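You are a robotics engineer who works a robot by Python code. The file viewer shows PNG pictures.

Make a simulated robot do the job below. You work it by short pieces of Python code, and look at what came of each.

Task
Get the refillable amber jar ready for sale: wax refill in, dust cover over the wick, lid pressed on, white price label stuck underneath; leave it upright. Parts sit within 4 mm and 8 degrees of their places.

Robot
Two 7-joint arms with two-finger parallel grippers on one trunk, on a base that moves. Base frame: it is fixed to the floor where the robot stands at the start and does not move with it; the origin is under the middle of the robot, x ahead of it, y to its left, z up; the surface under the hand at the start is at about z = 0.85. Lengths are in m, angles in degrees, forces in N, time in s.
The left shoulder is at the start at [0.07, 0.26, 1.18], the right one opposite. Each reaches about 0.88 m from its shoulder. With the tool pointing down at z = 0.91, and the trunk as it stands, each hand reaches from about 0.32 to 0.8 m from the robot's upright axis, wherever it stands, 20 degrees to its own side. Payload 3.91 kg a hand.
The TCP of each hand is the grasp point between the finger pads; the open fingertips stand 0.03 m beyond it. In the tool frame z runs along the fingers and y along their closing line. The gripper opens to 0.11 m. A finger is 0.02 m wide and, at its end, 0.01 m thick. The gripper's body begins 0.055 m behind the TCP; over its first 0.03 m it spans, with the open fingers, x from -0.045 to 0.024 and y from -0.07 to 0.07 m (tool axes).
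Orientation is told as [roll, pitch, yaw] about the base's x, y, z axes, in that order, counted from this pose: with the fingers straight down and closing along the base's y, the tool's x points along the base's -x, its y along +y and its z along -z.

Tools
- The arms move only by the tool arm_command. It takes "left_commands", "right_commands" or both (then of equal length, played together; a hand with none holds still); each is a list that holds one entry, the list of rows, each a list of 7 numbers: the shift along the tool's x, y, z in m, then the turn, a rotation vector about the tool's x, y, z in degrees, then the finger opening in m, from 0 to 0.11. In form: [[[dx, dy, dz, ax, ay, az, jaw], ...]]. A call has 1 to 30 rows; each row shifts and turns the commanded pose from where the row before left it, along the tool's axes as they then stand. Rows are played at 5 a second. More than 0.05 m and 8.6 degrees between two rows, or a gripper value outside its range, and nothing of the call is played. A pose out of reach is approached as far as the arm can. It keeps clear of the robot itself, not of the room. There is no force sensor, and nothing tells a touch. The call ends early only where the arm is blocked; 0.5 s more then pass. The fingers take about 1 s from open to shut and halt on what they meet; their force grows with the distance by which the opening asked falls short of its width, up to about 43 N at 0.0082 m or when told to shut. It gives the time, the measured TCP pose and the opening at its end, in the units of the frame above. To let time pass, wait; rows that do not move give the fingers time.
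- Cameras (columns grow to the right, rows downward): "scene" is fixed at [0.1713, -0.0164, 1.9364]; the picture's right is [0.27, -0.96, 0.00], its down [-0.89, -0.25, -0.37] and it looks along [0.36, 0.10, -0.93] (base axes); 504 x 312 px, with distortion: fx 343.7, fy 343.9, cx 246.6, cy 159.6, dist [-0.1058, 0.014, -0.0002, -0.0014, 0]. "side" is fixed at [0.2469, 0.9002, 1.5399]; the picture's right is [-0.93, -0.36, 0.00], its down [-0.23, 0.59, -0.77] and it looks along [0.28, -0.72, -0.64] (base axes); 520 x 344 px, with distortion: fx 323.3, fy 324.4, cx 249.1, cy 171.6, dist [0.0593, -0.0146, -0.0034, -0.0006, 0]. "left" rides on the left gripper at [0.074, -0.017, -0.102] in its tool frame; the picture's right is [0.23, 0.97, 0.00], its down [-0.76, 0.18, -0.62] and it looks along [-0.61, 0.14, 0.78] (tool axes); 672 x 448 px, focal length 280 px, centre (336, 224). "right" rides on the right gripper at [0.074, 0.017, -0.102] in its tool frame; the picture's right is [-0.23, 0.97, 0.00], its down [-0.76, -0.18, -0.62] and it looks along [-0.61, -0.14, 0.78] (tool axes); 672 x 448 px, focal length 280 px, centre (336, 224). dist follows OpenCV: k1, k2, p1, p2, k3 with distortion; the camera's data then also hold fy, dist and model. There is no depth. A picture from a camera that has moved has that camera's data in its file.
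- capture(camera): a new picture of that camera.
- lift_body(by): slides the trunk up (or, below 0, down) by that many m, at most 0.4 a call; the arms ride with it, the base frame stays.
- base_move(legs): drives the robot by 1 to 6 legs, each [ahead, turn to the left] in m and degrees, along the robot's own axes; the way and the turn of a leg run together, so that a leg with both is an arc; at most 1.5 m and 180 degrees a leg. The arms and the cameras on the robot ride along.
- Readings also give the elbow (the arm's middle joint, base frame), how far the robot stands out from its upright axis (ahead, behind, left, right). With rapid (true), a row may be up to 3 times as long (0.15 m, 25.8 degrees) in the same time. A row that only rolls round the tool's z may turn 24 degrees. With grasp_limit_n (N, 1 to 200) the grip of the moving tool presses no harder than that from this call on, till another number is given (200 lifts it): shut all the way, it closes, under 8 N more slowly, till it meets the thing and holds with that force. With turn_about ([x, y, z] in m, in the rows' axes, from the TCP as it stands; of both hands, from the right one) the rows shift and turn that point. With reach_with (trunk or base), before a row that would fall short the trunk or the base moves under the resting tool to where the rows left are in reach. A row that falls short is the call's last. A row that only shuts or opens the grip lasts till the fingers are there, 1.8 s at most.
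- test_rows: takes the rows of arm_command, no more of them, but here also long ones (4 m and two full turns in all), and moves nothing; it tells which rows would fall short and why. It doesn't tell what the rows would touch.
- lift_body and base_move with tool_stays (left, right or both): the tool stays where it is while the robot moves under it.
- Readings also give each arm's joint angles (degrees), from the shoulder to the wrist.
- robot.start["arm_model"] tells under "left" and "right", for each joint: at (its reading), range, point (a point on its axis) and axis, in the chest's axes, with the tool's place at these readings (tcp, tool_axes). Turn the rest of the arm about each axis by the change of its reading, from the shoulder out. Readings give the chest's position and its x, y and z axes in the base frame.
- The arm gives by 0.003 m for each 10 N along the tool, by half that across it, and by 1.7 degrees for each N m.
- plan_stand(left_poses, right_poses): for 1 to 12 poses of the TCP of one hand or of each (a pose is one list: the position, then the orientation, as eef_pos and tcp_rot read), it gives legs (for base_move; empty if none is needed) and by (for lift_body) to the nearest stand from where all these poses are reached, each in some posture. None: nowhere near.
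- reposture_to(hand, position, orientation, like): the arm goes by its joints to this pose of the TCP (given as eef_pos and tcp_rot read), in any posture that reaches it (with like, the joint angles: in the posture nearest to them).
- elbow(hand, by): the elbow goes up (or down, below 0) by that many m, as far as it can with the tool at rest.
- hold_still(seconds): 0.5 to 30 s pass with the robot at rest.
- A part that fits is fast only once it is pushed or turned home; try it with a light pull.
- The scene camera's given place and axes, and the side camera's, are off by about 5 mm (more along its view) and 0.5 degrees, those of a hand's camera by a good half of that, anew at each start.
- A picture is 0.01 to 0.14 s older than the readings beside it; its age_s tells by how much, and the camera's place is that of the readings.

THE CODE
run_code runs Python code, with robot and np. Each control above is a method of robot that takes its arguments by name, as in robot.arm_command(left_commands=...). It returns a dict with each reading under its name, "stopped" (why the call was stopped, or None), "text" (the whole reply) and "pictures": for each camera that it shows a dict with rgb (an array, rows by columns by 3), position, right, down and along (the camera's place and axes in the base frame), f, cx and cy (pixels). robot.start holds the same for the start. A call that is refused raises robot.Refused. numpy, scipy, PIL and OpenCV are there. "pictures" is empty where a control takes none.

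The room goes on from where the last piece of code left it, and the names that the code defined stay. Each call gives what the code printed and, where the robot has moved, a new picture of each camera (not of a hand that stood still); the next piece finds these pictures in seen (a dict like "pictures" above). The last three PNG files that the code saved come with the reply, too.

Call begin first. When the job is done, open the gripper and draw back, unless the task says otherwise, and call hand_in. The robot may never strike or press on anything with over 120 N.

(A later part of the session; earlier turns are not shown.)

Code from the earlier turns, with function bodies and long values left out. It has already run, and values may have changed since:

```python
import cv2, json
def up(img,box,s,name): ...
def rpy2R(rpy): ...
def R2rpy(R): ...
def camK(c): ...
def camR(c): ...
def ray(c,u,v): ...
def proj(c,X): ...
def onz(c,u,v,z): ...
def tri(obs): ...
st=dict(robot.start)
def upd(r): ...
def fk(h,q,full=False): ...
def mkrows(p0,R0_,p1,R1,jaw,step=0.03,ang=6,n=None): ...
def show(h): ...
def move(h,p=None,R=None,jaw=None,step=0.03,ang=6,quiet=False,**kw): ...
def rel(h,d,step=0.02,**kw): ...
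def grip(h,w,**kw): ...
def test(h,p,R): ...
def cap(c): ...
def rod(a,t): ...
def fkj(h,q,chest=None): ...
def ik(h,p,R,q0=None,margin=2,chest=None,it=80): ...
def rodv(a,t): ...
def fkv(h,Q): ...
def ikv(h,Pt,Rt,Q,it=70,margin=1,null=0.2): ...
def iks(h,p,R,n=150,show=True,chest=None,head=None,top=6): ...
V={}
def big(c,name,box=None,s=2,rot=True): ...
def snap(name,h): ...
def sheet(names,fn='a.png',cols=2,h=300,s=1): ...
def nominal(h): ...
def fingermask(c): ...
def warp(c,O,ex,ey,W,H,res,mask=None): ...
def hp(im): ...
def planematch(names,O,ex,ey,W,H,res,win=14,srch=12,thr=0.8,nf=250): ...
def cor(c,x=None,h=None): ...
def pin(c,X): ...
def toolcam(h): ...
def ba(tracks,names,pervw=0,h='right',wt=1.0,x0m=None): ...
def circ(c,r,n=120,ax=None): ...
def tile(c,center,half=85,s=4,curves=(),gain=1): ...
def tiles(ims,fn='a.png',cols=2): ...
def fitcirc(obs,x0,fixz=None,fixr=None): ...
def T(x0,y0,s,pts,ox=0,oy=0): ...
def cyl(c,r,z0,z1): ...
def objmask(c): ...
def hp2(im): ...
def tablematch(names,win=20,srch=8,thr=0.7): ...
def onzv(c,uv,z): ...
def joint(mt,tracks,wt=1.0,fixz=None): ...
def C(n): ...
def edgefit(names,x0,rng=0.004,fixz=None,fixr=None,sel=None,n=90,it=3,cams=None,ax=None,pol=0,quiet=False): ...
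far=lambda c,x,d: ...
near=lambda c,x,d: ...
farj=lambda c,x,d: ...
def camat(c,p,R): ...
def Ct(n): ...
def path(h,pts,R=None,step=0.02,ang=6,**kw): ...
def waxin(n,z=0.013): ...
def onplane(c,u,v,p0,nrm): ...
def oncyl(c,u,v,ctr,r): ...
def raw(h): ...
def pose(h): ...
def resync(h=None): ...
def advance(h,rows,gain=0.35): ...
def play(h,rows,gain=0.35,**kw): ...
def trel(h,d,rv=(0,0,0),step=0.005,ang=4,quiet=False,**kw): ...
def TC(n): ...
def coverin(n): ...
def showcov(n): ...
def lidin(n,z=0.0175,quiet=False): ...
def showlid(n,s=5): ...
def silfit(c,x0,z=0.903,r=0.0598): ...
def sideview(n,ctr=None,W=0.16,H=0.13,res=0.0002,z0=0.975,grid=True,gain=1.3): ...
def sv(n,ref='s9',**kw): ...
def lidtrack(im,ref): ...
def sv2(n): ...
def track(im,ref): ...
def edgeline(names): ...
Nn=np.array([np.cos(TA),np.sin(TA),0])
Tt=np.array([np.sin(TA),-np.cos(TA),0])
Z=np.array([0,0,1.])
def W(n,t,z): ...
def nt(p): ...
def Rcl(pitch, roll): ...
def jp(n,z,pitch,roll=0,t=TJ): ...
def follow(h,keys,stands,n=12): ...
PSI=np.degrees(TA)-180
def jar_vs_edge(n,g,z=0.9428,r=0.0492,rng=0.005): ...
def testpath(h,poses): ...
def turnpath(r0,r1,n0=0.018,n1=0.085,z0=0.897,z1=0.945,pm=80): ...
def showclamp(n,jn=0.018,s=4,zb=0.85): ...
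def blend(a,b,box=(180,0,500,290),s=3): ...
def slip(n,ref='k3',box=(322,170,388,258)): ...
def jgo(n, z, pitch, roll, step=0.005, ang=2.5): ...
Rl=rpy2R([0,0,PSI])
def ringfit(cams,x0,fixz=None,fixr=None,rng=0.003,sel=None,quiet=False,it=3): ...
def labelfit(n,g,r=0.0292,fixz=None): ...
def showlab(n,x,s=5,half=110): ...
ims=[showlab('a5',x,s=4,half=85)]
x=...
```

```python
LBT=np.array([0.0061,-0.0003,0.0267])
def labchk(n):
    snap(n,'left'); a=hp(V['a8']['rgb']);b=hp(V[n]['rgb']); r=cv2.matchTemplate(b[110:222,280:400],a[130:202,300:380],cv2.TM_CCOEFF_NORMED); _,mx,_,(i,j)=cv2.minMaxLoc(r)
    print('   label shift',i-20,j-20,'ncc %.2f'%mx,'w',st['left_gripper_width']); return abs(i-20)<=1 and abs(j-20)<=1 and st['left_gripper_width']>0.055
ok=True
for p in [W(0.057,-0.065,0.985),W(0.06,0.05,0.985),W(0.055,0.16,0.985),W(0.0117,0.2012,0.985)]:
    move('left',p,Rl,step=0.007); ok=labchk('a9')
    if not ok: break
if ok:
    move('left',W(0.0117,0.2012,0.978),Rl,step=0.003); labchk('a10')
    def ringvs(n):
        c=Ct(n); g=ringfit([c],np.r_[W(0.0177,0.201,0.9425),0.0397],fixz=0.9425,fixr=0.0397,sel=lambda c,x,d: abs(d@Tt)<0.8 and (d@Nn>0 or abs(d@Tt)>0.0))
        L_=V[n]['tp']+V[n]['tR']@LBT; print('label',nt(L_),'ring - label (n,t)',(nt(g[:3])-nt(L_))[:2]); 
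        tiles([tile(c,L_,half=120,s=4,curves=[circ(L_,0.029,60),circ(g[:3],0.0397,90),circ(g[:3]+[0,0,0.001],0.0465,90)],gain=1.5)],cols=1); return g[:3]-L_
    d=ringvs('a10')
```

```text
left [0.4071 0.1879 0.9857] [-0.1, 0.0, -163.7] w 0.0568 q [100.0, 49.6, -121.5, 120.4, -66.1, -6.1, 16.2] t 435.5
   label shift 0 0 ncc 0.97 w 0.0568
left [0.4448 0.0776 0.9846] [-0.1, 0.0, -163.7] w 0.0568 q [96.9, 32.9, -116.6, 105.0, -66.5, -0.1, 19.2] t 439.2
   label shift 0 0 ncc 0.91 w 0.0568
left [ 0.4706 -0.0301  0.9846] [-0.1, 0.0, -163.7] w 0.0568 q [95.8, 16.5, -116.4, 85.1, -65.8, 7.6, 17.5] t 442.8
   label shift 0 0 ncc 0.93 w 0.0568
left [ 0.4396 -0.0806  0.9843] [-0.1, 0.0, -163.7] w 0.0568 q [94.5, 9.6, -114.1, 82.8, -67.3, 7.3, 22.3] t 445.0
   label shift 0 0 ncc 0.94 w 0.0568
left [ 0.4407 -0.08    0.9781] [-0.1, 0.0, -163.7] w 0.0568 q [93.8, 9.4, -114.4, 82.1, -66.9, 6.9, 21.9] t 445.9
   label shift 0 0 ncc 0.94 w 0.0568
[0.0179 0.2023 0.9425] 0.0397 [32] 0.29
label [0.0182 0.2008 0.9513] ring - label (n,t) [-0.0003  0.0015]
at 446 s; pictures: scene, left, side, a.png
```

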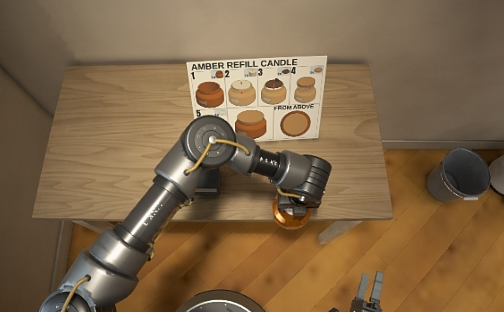

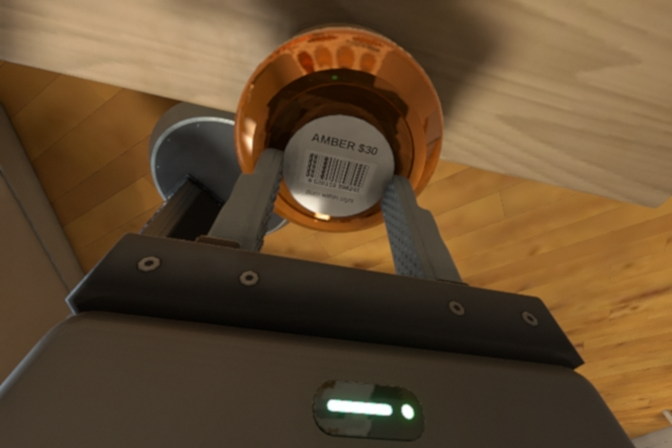

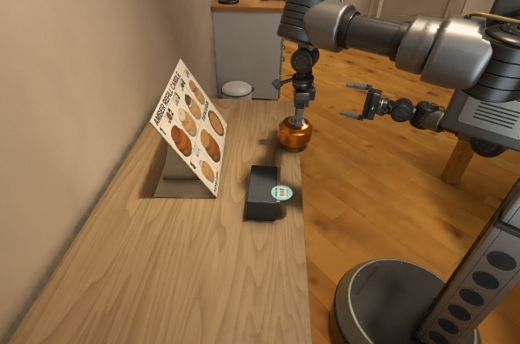

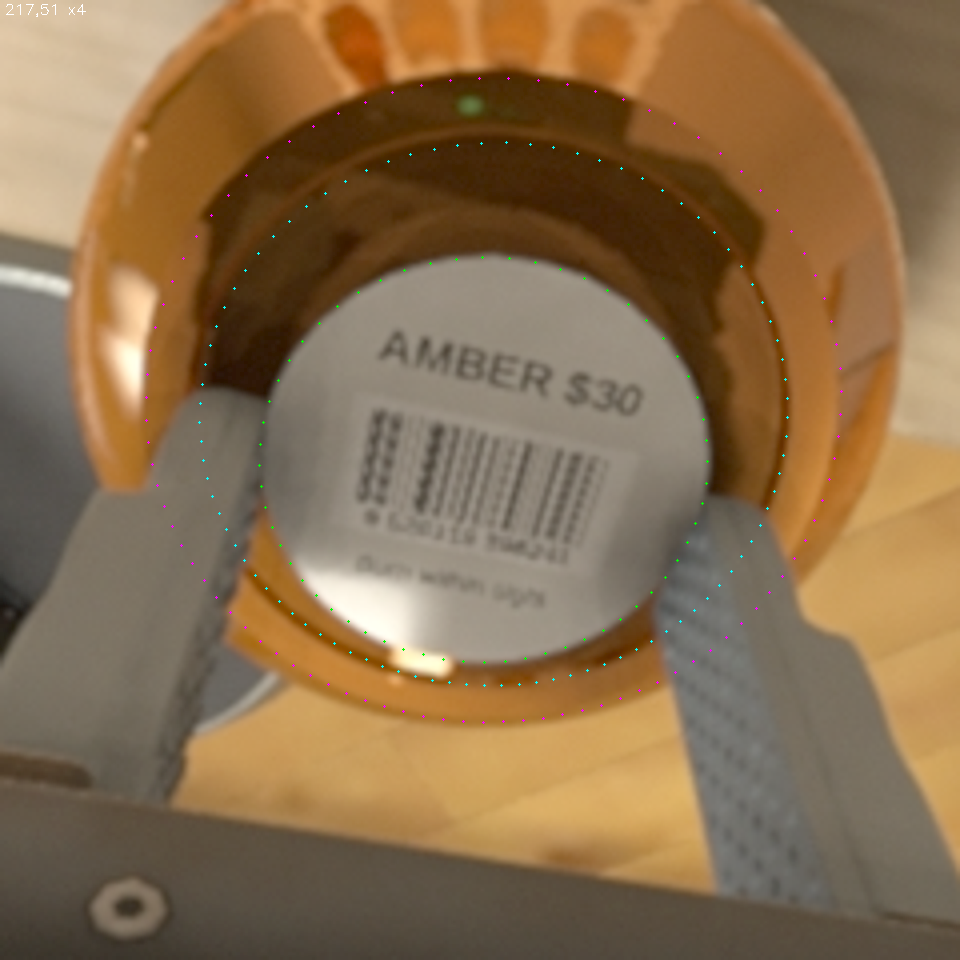

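```python
p,_=pose('left')
rel('left',Nn*0.0005+Tt*0.0007+Z*(0.9740-p[2]),step=0.001); labchk('a11')
grip('left',0.0605); upd(robot.hold_still(seconds=0.5)); snap('a12','left')
rel('left',[0,0,0.02],step=0.003); grip('left',0.11); snap('a13','left')
tiles([tile(Ct(n),W(0.0177,0.201,0.943),half=110,s=3,gain=1.4) for n in ['a11','a12','a13']])
```

```text
left [ 0.4412 -0.0815  0.975 ] [-0.1, 0.0, -163.7] w 0.0568 q [93.5, 9.3, -114.6, 81.8, -66.7, 6.8, 21.7] t 447.1
   label shift 0 0 ncc 0.94 w 0.0568
left [ 0.4415 -0.0815  0.9748] [-0.1, 0.0, -163.7] w 0.0608 q [93.5, 9.3, -114.6, 81.7, -66.7, 6.8, 21.6] t 447.7
left [ 0.44   -0.0811  0.994 ] [-0.1, 0.0, -163.7] w 0.0608 q [95.4, 9.7, -113.4, 82.9, -68.2, 8.0, 22.2] t 450.0
left [ 0.4401 -0.081   0.9938] [-0.1, 0.0, -163.7] w 0.1098 q [95.3, 9.7, -113.5, 82.9, -68.2, 8.0, 22.2] t 451.0
at 451 s; pictures: scene, left, side, a.png
```

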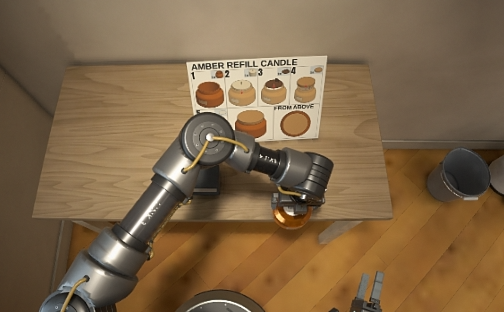

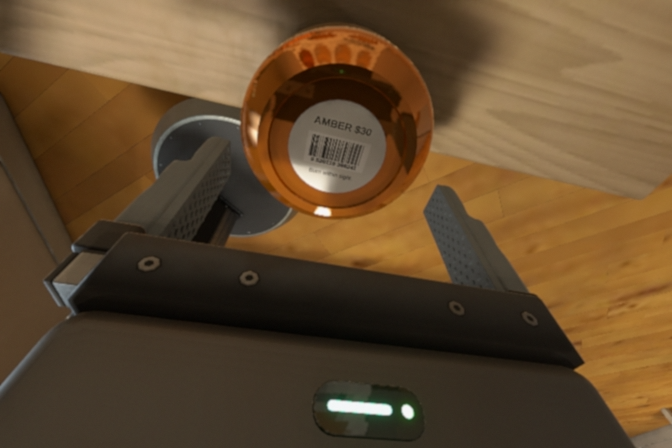

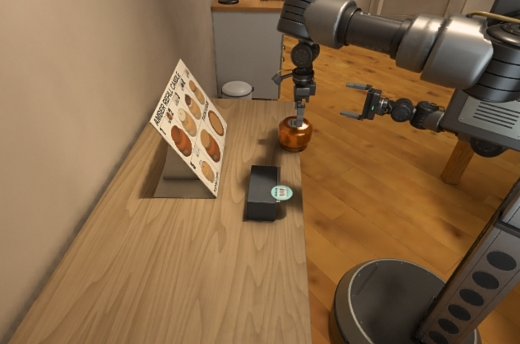

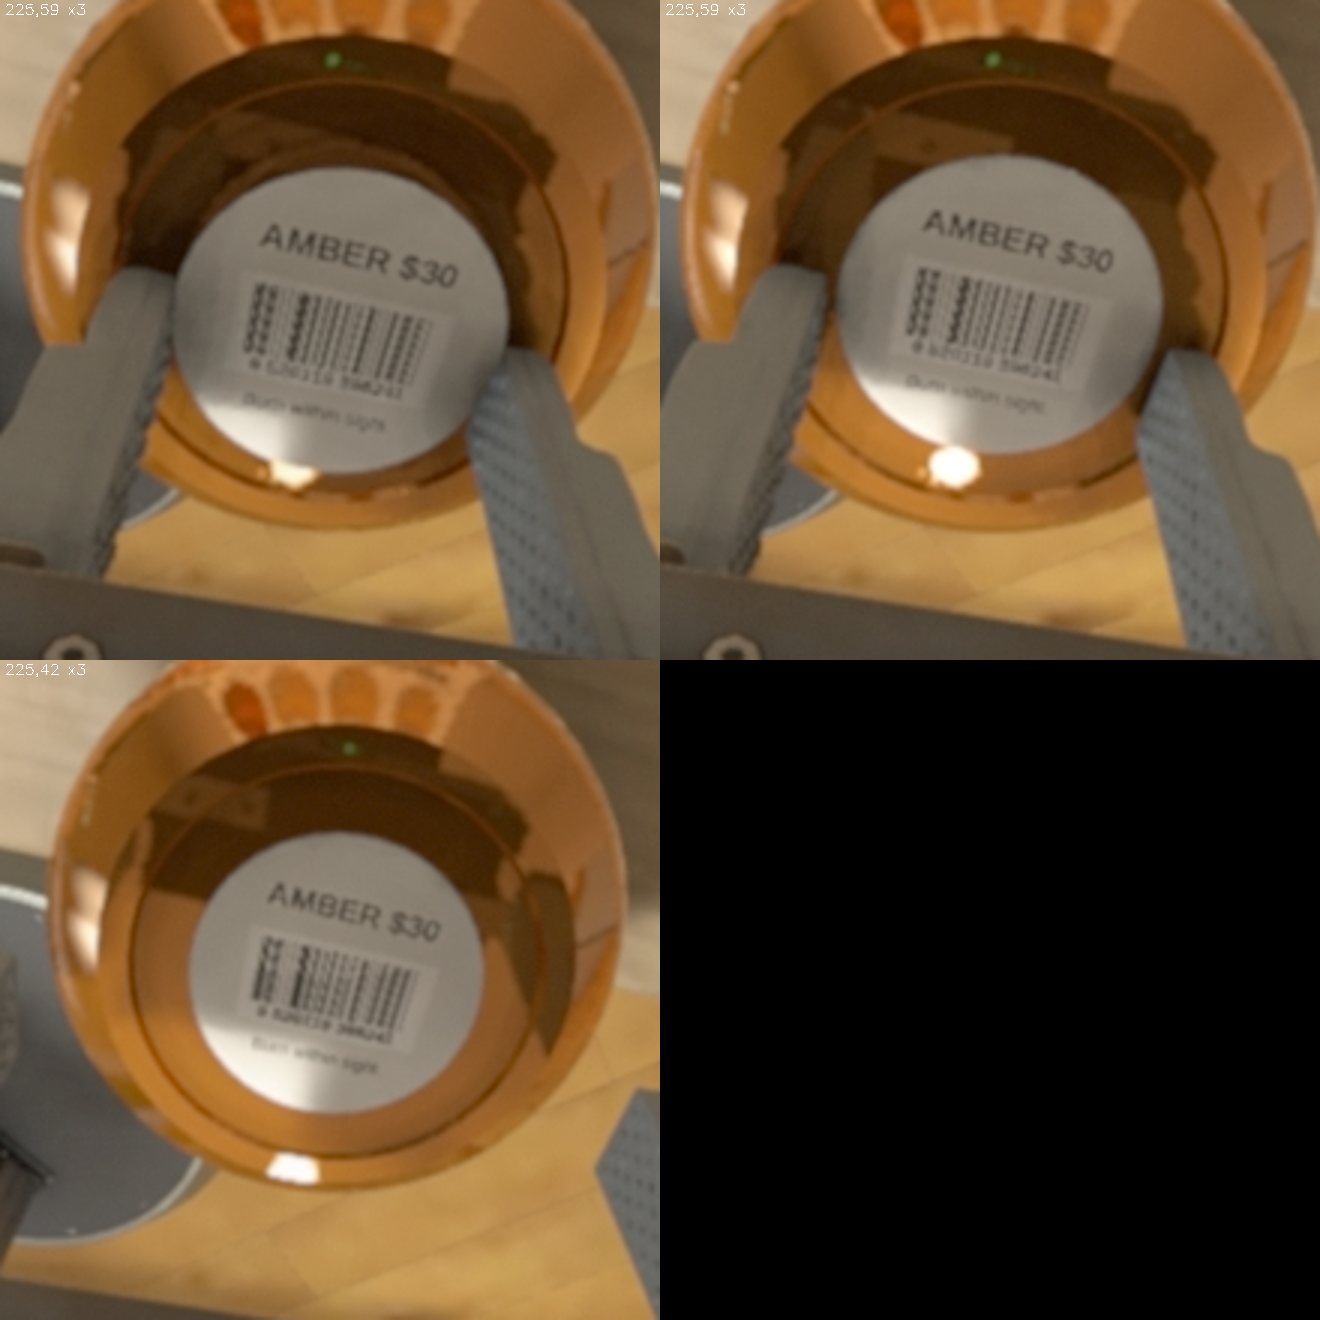

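```python
c=Ct('a13')
a=fitcirc([(c,T(225,42,3,[(131,960),(545,960),(340,765),(335,1158),(190,1095),(480,1098),(195,818),(480,818)],0,660))],np.r_[W(0.018,0.2,0.9425),0.04],fixz=0.9425)
b=edgefit(None,np.r_[W(0.018,0.201,0.9425),0.029],rng=0.003,fixz=0.9425,cams=[c]); print('label - ring (n,t) mm',(nt(b[:3])-nt(a[:3]))[:2]*1000, nt(b[:3]))
LBc=nt(b[:3])
grip('left',0.0)
move('left',W(LBc[0]+0.004,LBc[1],0.976),Rl,step=0.004); snap('a14','left')
p,_=pose('left')
rel('left',[0,0,0.9725-0.003-p[2]],step=0.001,gain=0); z1=raw('left')[0][2]; snap('a15','left')
tiles([tile(Ct(n),W(0.0177,0.201,0.943),half=130,s=3,gain=1.4) for n in ['a14','a15']])
```

```text
[ 0.4463 -0.079   0.9425  0.0401] rms mm 0.33
[ 0.4463 -0.0787  0.9425  0.0289] n [90] med mm 0.15
label - ring (n,t) mm [ 0.1628 -0.3453] [0.0186 0.2011 0.9425]
left [ 0.4397 -0.0806  0.9941] [-0.1, 0.0, -163.7] w 0.0 q [95.4, 9.8, -113.4, 83.1, -68.3, 7.9, 22.3] t 452.4
left [ 0.452  -0.0774  0.9753] [-0.1, -0.1, -163.7] w 0.0 q [93.5, 9.7, -114.6, 79.9, -66.9, 7.6, 19.6] t 454.3
left [ 0.4524 -0.0774  0.9715] [-0.1, 0.0, -163.7] w 0.0 q [93.0, 9.6, -114.8, 79.4, -66.6, 7.3, 19.3] t 455.7
at 456 s; pictures: scene, left, side, a.png
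```

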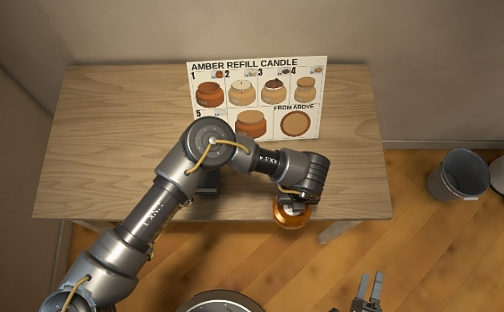

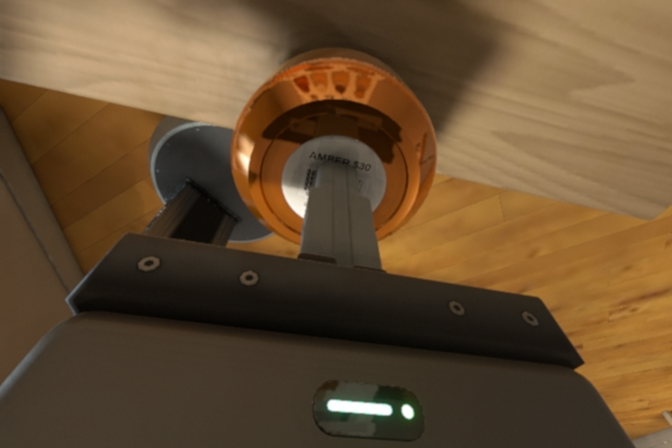

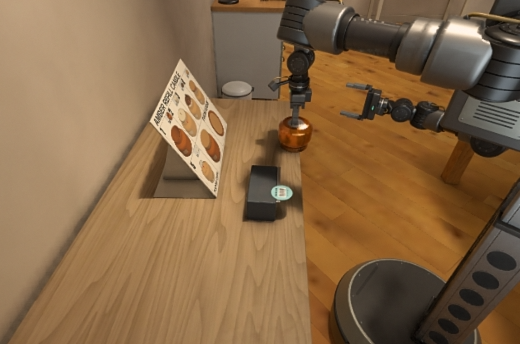

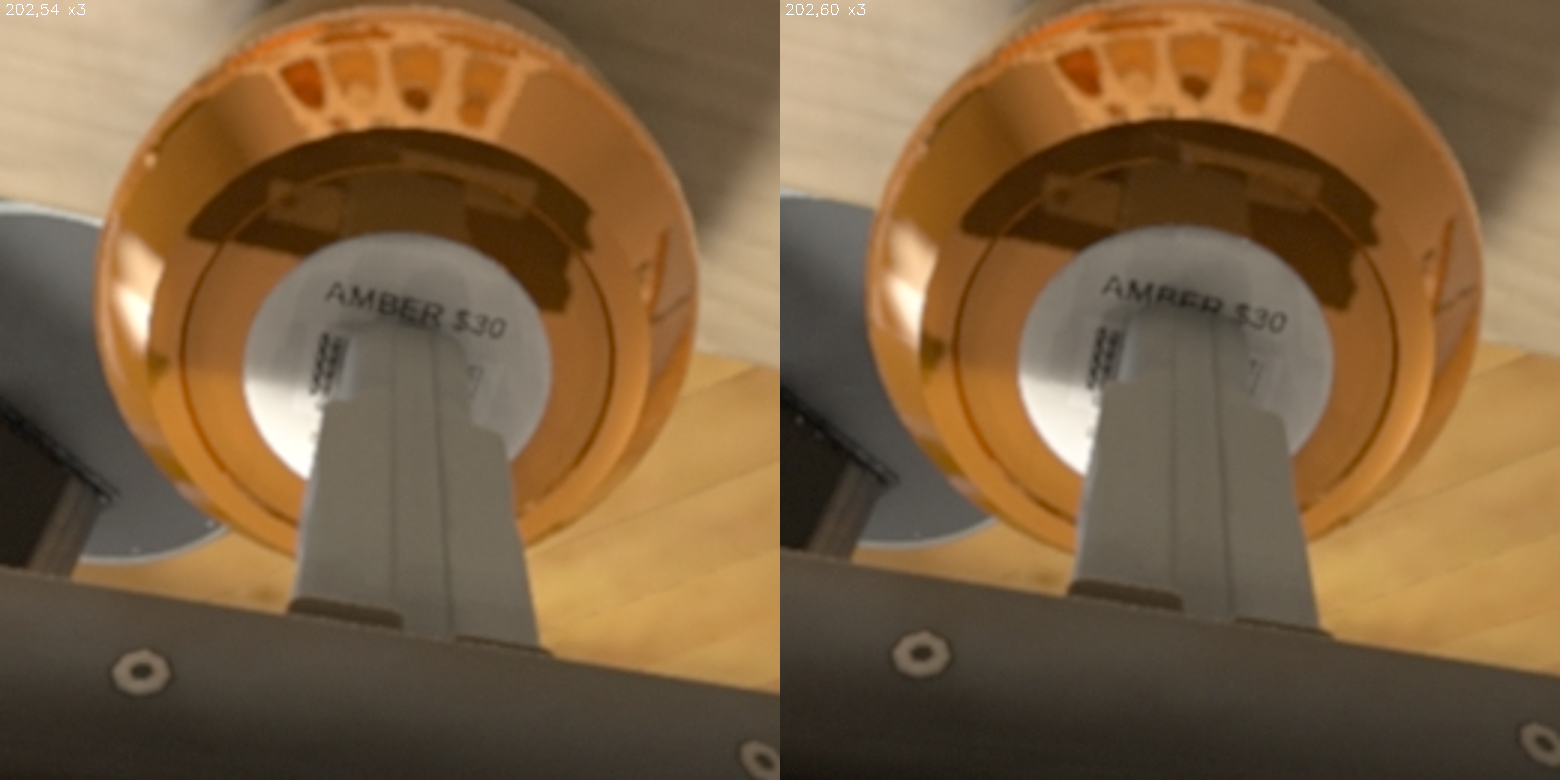

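```python
rel('left',[0,0,-0.003],step=0.001,gain=0); snap('a16','left')
rel('left',[0,0,-0.0025],step=0.001,gain=0); upd(robot.hold_still(seconds=2)); snap('a17','left')
rel('left',[0,0,0.02],step=0.002,gain=0); resync('left')
move('left',W(0.018,0.201,0.995),Rl,step=0.005,jaw=0.11); upd(robot.hold_still(seconds=0.8)); snap('a18','left')
b2=edgefit(None,np.r_[W(0.018,0.201,0.9425),0.029],rng=0.003,fixz=0.9425,cams=[Ct('a18')]); print(nt(b2[:3]))
g=ringfit([Ct('a18')],np.r_[W(0.0185,0.201,0.9425),0.04],fixz=0.9425)
tiles([blend('a15','a17',box=(200,20,480,260),s=2)[:480,:480],tile(Ct('a18'),b2[:3],half=120,s=2,curves=[circ(b2[:3],0.04,60)],gain=1.4)])
```

```text
off command by [ 1.4 -0.   5. ] mm [ 0.1 -0.  -0. ] deg
left [ 0.4522 -0.0775  0.9715] [-0.1, 0.0, -163.7] w 0.0 q [93.0, 9.5, -114.8, 79.3, -66.6, 7.3, 19.2] t 456.6
left [ 0.452  -0.0776  0.9714] [0.1, 0.2, -163.7] w 0.0 q [92.9, 9.5, -114.8, 79.3, -66.5, 7.1, 19.2] t 457.4
left [ 0.4512 -0.0778  0.9852] [0.1, 0.1, -163.7] w 0.0 q [94.3, 10.0, -113.9, 80.7, -67.7, 7.7, 19.9] t 461.9
left [ 0.4445 -0.0771  0.996 ] [0.2, 0.2, -163.4] w 0.1098 q [95.2, 10.3, -113.0, 82.6, -68.7, 7.7, 21.6] t 463.0
[ 0.4468 -0.0789  0.9425  0.029 ] n [90] med mm 0.15
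[0.019  0.2016 0.9425]
[0.0184 0.2016 0.9425] 0.0398 [76] 0.1
at 464 s; pictures: scene, left, side, a.png
```

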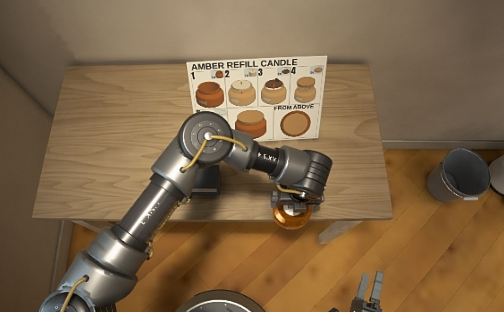

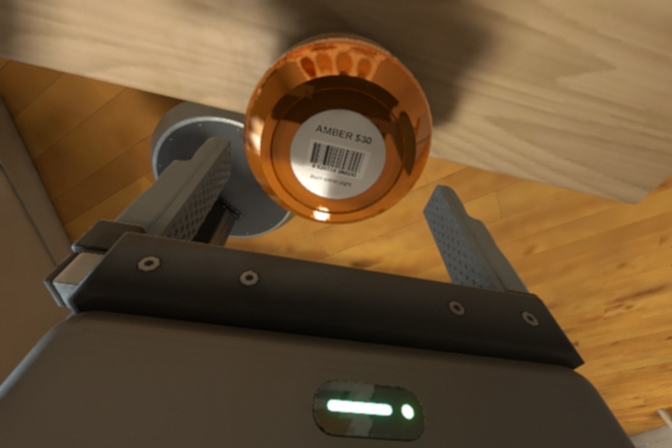

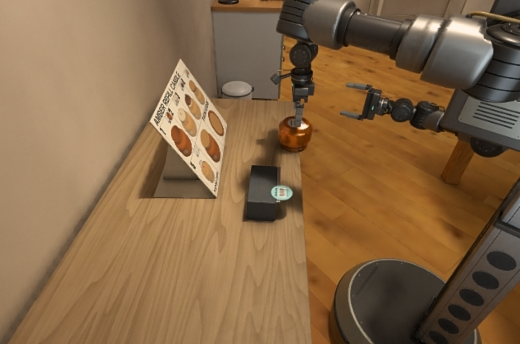

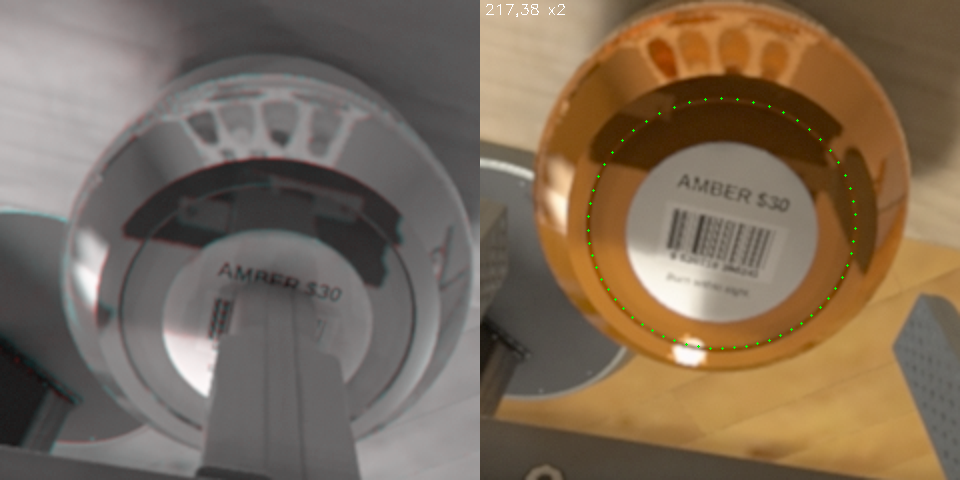

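```python
path('left',[W(0.018,0.2,1.08),W(0.0,-0.05,1.2)],R=[0,0,PSI],step=0.03)
r=upd(robot.base_move(legs=[[-0.14,0],[0,20]])); resync(); print(st['robot x, y, heading'],nt(np.array(st['chest position'])))
print('right',nt(pose('right')[0]),'left',nt(pose('left')[0]))
po=W(0.06,-0.07,1.05); Ro=rpy2R([0,-28,-72])
testpath('left',[(W(0.0,-0.15,1.15),rpy2R([0,0,-100])),(po,Ro)])
testpath('right',[(W(-0.14,0.2,0.897),Rcl(0,0))]+turnpath(360,180))
```

```text
left [0.3574 0.1572 1.1993] [0.3, 0.2, -163.4] w 0.1098 q [133.4, 45.3, -115.8, 134.7, -73.7, 25.3, 35.1] t 466.9
[-0.2438, 0.0861, -2.1] [-0.596  -0.151   1.3188]
right [-0.167   0.2047  0.926 ] left [-0.1312 -0.3033  1.2002]
every row is in reach
every row is in reach
at 470 s; pictures: scene, right, left, side
```

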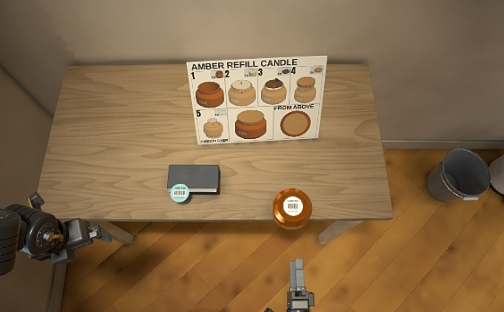

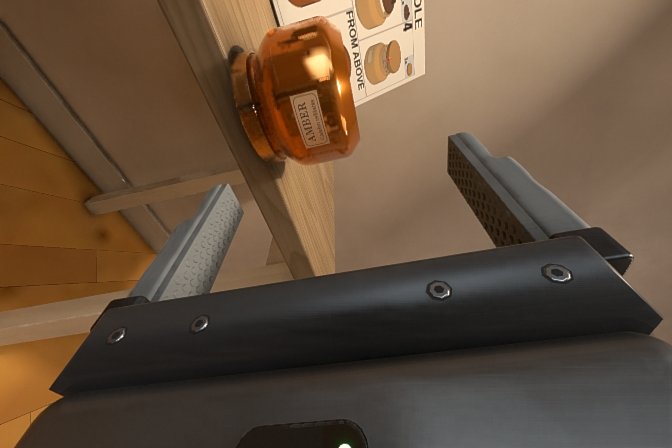

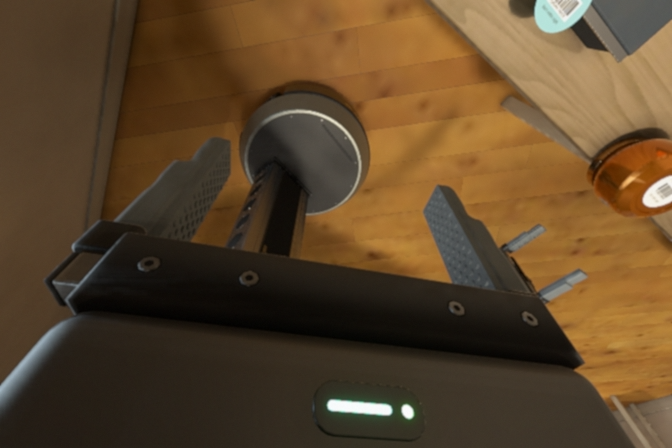

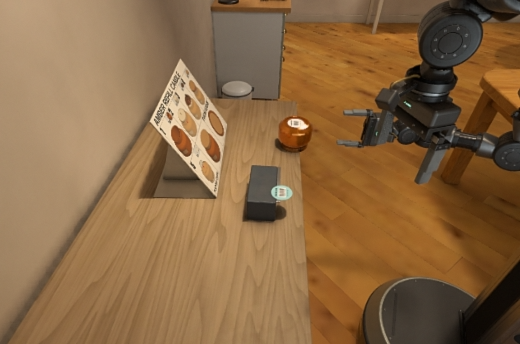

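```python
path('left',[(W(0.0,-0.15,1.15),rpy2R([0,0,-100])),(po,Ro)],step=0.025,ang=6)
move('right',W(-0.14,0.201,0.8967),Rcl(0,0),step=0.01)
move('right',W(-0.07,0.201,0.8967),Rcl(0,0),step=0.01)
move('right',W(-0.041,0.201,0.8967),Rcl(0,0),step=0.005); snap('m1','right'); snap('o1','left')
tiles([showclamp('m1',jn=0.0185)],cols=1)
tiles([blend('k11','m1')],'b.png',cols=1)
```

```text
left [0.4082 0.1928 1.0503] [-0.1, -28.2, -72.0] w 0.1098 q [95.4, 25.7, -108.6, 79.0, -47.0, 14.7, 79.4] t 473.8
right [ 0.2939 -0.122   0.8962] [90.3, -0.2, -73.8] w 0.1098 q [-5.3, -5.4, 10.9, 93.1, -29.8, 0.8, 84.5] t 475.2
right [ 0.3616 -0.1039  0.8949] [90.3, -0.2, -73.8] w 0.1098 q [4.8, -6.3, 9.1, 81.7, -26.9, 1.0, 81.5] t 477.2
right [ 0.3893 -0.0942  0.8965] [89.8, -0.2, -73.3] w 0.1098 q [9.0, -6.5, 8.3, 76.8, -26.0, 0.9, 80.7] t 478.7
tcp [-0.0408  0.2006  0.8966]
at 479 s; pictures: scene, right, left, side, a.png, b.png
```

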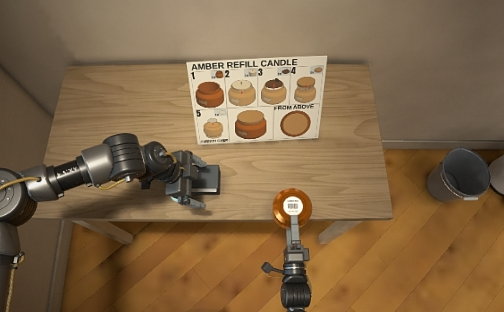

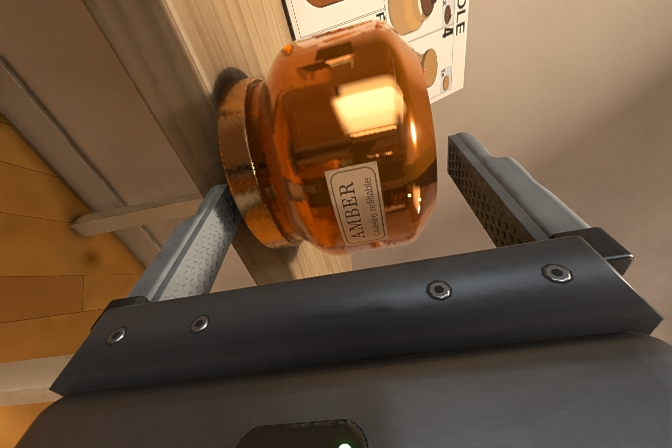

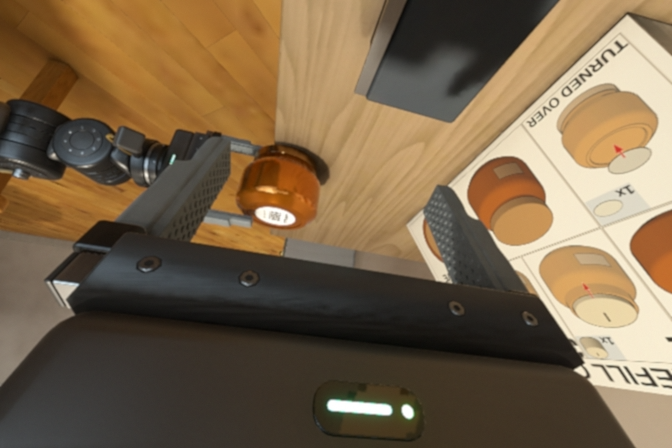

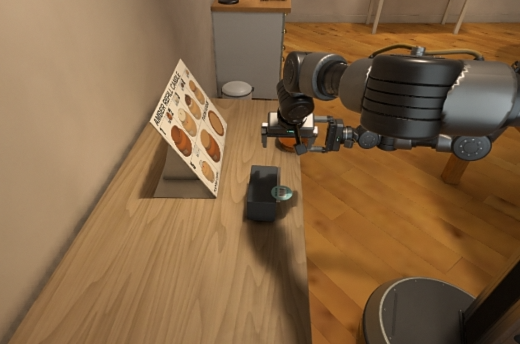

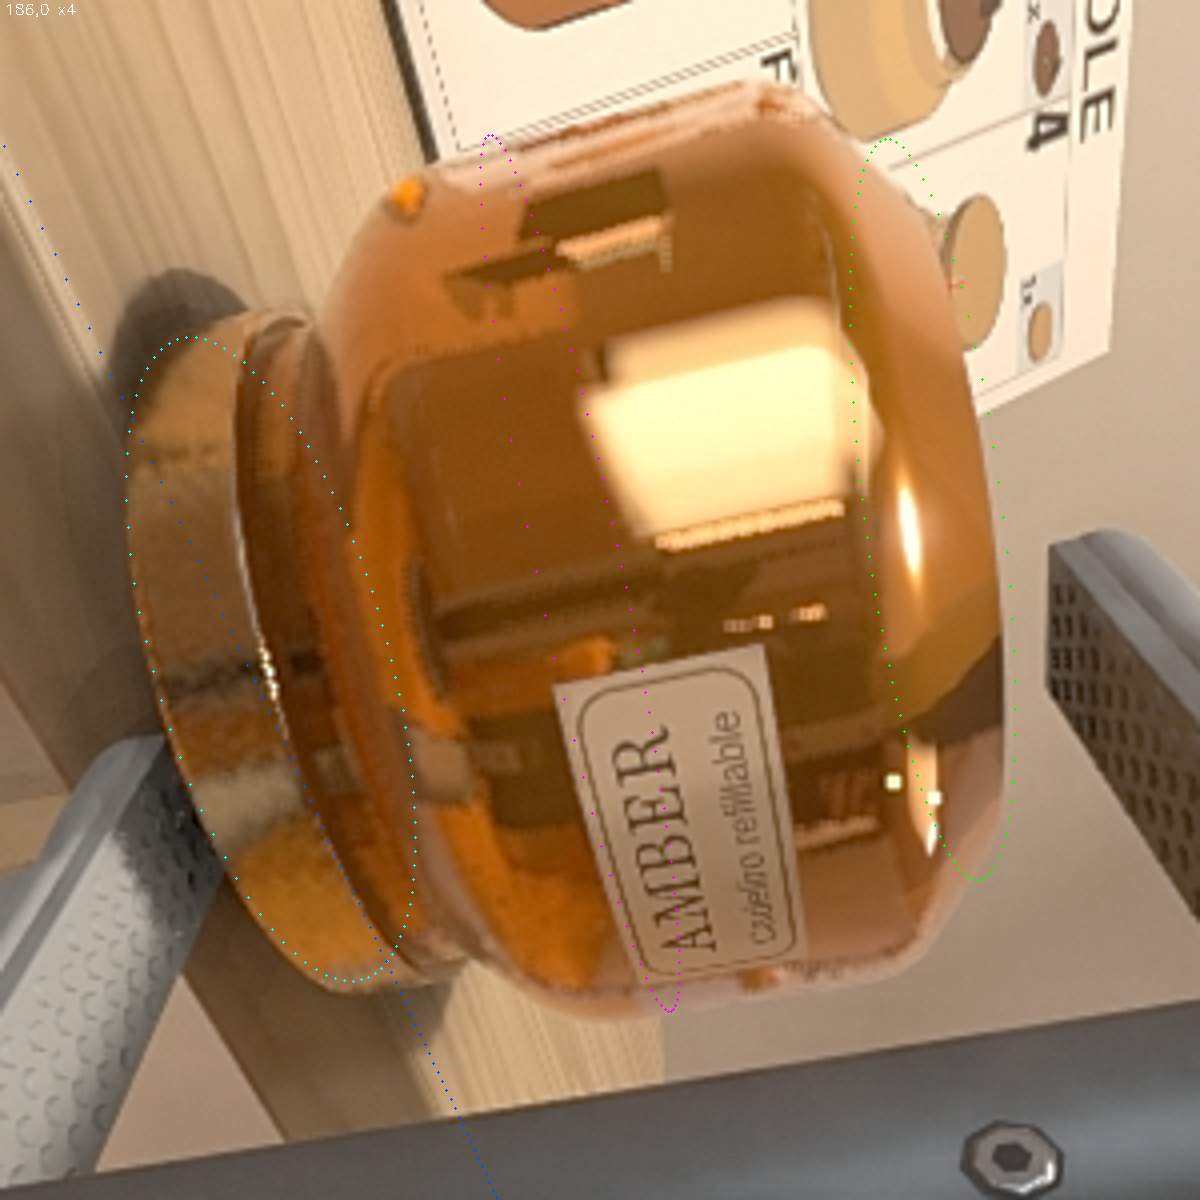

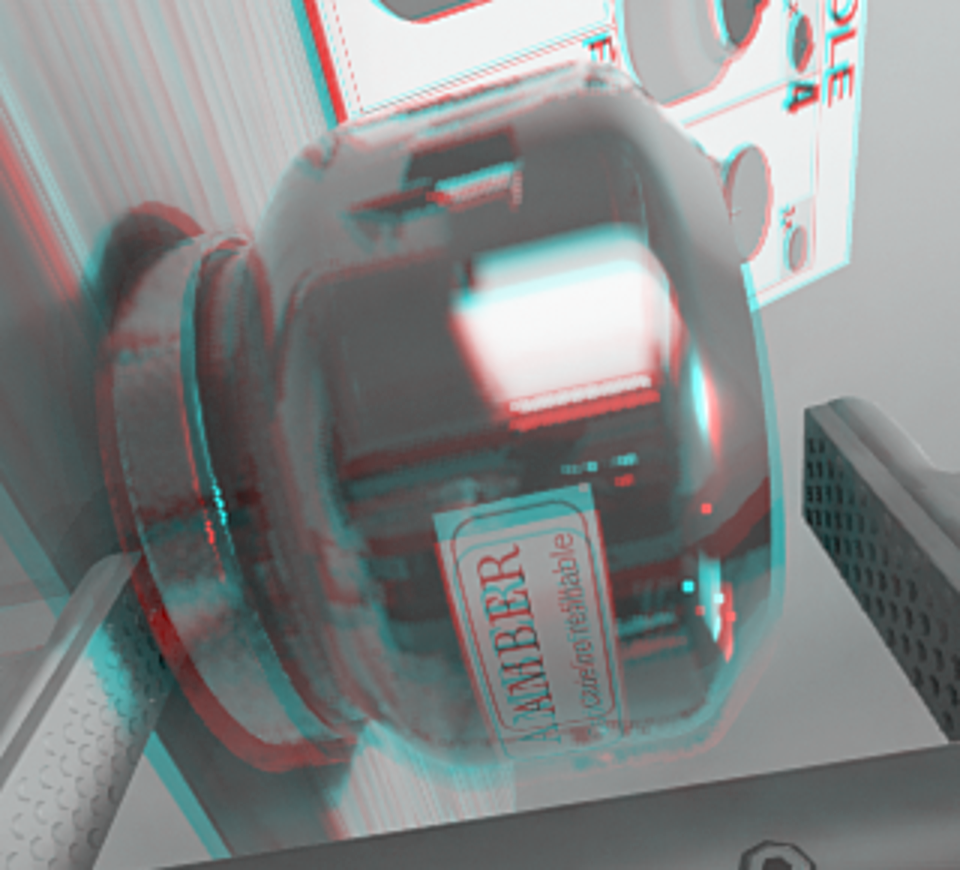

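```python
move('right',W(-0.0335,0.201,0.8967),Rcl(0,0),step=0.003)
grip('right',0.098); grip('right',0.090); grip('right',0.0); slip('m2'); 
rel('right',[0,0,0.007],step=0.001,gain=0); ok=slip('m3',ref='m2')
def baseview(n,res=0.0003,Wd=0.13):
    snap(n,'left'); p,R=raw('right'); o=p+R@np.array([0,0.0452,0.052]); e1=R[:,0]; e2=R[:,2]; N=int(Wd/res)
    im=warp(Ct(n),o-(e1+e2)*Wd/2,e1,e2,N,N,res)[0].copy(); cv2.circle(im,(N//2,N//2),int(0.04/res),(0,255,0),1); return im
ims=[]
if ok:
  for a in [(0.022,0.935,0,360),(0.085,0.94,0,360),(0.085,0.94,30,360),(0.085,0.94,55,360),(0.085,0.94,80,360)]:
    r=jgo(*a); ok=slip('m4',ref='m2') and not r['stopped'] and 'short' not in r['text']; ims.append(baseview('o2'))
    if not ok: break
tiles(ims,cols=3)
```

```text
right [ 0.3962 -0.0923  0.8966] [89.7, 0.3, -73.8] w 0.1098 q [10.1, -6.9, 8.4, 75.3, -25.4, 1.2, 80.5] t 479.6
right [ 0.3964 -0.0925  0.897 ] [89.7, 0.3, -73.9] w 0.0979 q [10.1, -7.0, 8.4, 75.5, -25.3, 1.0, 80.5] t 480.2
right [ 0.3955 -0.0939  0.8977] [89.8, 0.3, -73.8] w 0.0933 q [10.0, -6.9, 8.4, 75.4, -25.4, 1.4, 80.4] t 481.5
right [ 0.3955 -0.0938  0.8977] [89.8, 0.3, -73.8] w 0.093 q [10.0, -6.9, 8.4, 75.3, -25.4, 1.5, 80.4] t 486.7
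   slip px 0 -2 ncc 0.70 w 0.093
right [ 0.3961 -0.0938  0.9018] [89.1, 0.3, -73.8] w 0.093 q [9.8, -7.2, 8.4, 77.2, -25.2, -0.8, 81.0] t 489.4
   slip px 0 0 ncc 0.98 w 0.093
right [ 0.4009 -0.0907  0.9335] [89.2, -0.1, -73.3] w 0.093 q [10.1, -7.6, 8.2, 82.4, -25.6, -5.8, 82.5] t 492.2
   slip px 0 0 ncc 0.95 w 0.093
right [ 0.4612 -0.0745  0.9386] [89.6, -0.1, -73.7] w 0.093 q [19.7, -8.6, 7.2, 69.3, -22.1, -2.6, 79.4] t 496.7
   slip px 0 0 ncc 0.94 w 0.093
right [ 0.4674 -0.0719  0.9648] [59.9, 0.1, -73.7] w 0.093 q [25.3, -10.3, 3.8, 82.6, -14.8, -50.0, 83.0] t 501.1
   slip px 0 0 ncc 0.89 w 0.093
right [ 0.4802 -0.0669  0.9819] [34.9, -0.1, -73.8] w 0.093 q [39.4, -9.2, -2.0, 72.3, -7.3, -77.9, 84.5] t 504.9
   slip px 0 0 ncc 0.89 w 0.093
right [ 0.5023 -0.0603  0.9893] [10.2, 0.0, -73.7] w 0.093 q [61.7, -10.2, -4.0, 35.1, -3.2, -87.1, 85.4] t 508.7
   slip px 0 0 ncc 0.67 w 0.093
at 510 s; pictures: scene, right, side, a.png
```

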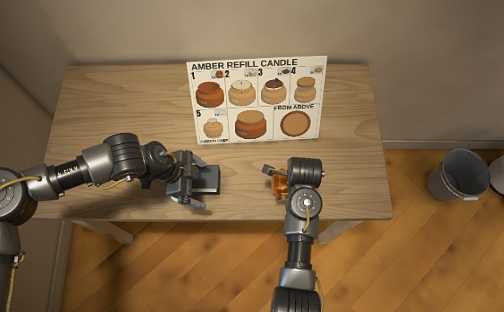

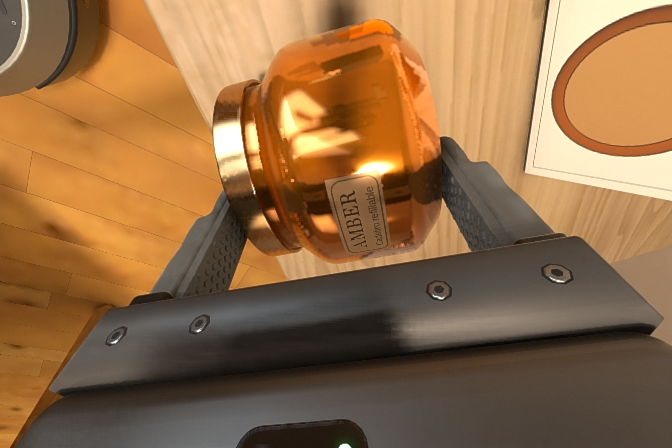

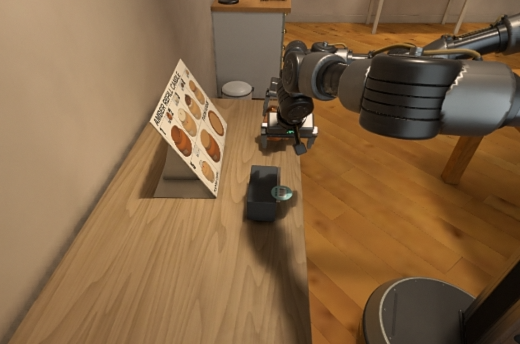

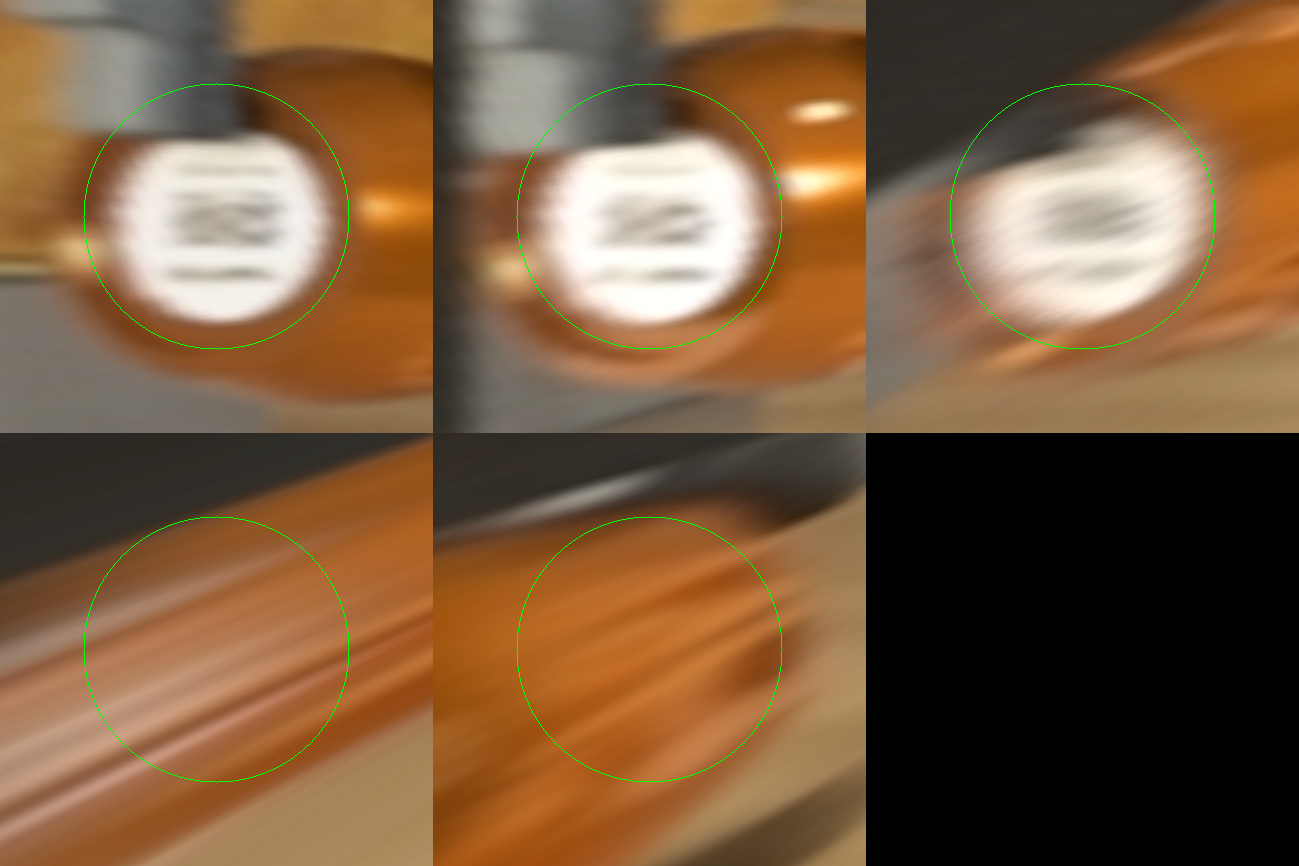

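```python
ims=[]
for a in [(0.085,0.94,80,325),(0.085,0.94,80,295)]:
    r=jgo(*a,ang=4); ok=slip('m4',ref='m2') and not r['stopped'] and 'short' not in r['text']; ims.append(baseview('o3'))
    if not ok: break
tiles(ims); big(V['o3'],'b.png',(150,60,480,280),s=3)
```

```text
right [ 0.5004 -0.0626  0.9915] [8.4, -5.9, -38.8] w 0.093 q [62.9, -8.4, -4.0, 33.3, -19.1, -86.1, 64.6] t 514.3
   slip px 0 0 ncc 0.74 w 0.093
right [ 0.5005 -0.0609  0.9911] [4.2, -8.9, -9.2] w 0.093 q [67.3, -6.7, -6.4, 24.3, -31.6, -80.5, 47.1] t 518.3
   slip px 0 0 ncc 0.85 w 0.093
at 520 s; pictures: scene, right, side, a.png, b.png
```

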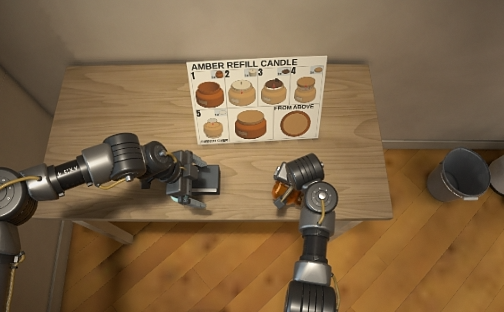

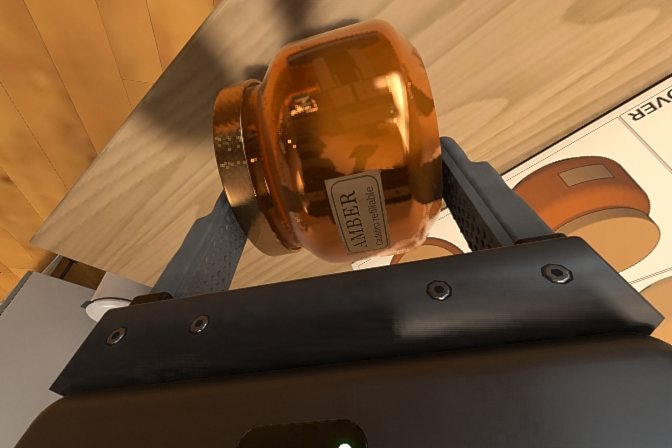

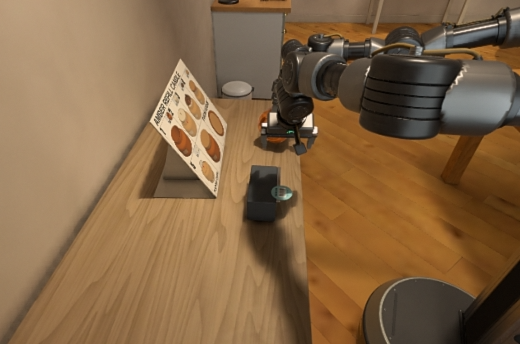

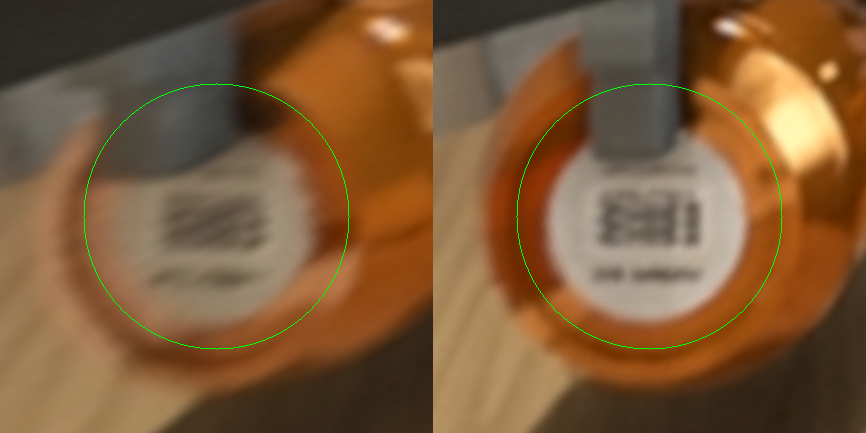

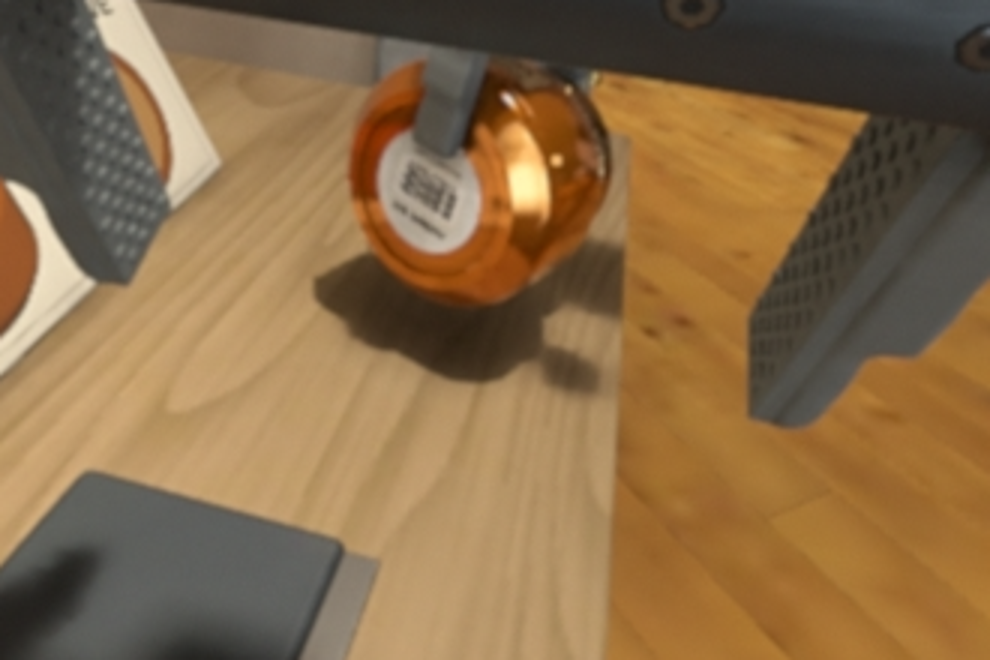

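```python
ims=[]
for a in [(0.085,0.94,80,260),(0.085,0.94,80,225),(0.085,0.94,80,180),(0.085,0.94,55,180),(0.085,0.94,30,180),(0.085,0.94,0,180)]:
    r=jgo(*a,ang=4 if a[2]==80 else 2); ok=slip('m4',ref='m2') and not r['stopped'] and 'short' not in r['text']
    if a[3]>200: ims.append(baseview('o3'))
    if not ok: break
snap('o4','left'); tiles(ims); big(V['o4'],'b.png',(150,60,480,280),s=3)
```

```text
right [ 0.4997 -0.0614  0.9913] [-1.7, -9.7, 26.7] w 0.093 q [71.3, -6.0, -10.4, 16.5, -38.2, -74.6, 18.7] t 524.0
   slip px 0 0 ncc 0.84 w 0.093
right [ 0.5015 -0.0603  0.9918] [-7.3, -7.4, 62.1] w 0.093 q [72.0, -5.8, -11.2, 15.6, -39.7, -73.3, -14.6] t 527.8
   slip px 0 0 ncc 0.88 w 0.093
right [ 0.502  -0.0598  0.9908] [-9.8, -0.2, 106.3] w 0.093 q [71.7, -6.1, -10.5, 15.8, -38.3, -74.3, -60.8] t 532.2
   slip px 0 0 ncc 0.86 w 0.093
right [ 0.4804 -0.0654  0.9827] [-34.8, 0.2, 106.2] w 0.093 q [47.9, 4.6, -18.5, 65.6, -51.9, -66.2, -38.4] t 536.3
   slip px 0 0 ncc 0.62 w 0.093
right [ 0.4667 -0.0732  0.967 ] [-59.7, 0.2, 106.1] w 0.093 q [34.7, 16.1, -35.9, 82.9, -14.6, -43.6, -50.0] t 540.3
   slip px 0 0 ncc 0.69 w 0.093
right [ 0.4608 -0.0744  0.9399] [-89.7, -0.2, 106.6] w 0.093 q [26.1, 13.4, -41.0, 70.5, 14.2, -0.6, -62.6] t 544.7
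   slip px 0 0 ncc 0.68 w 0.093
at 546 s; pictures: scene, right, side, a.png, b.png
```

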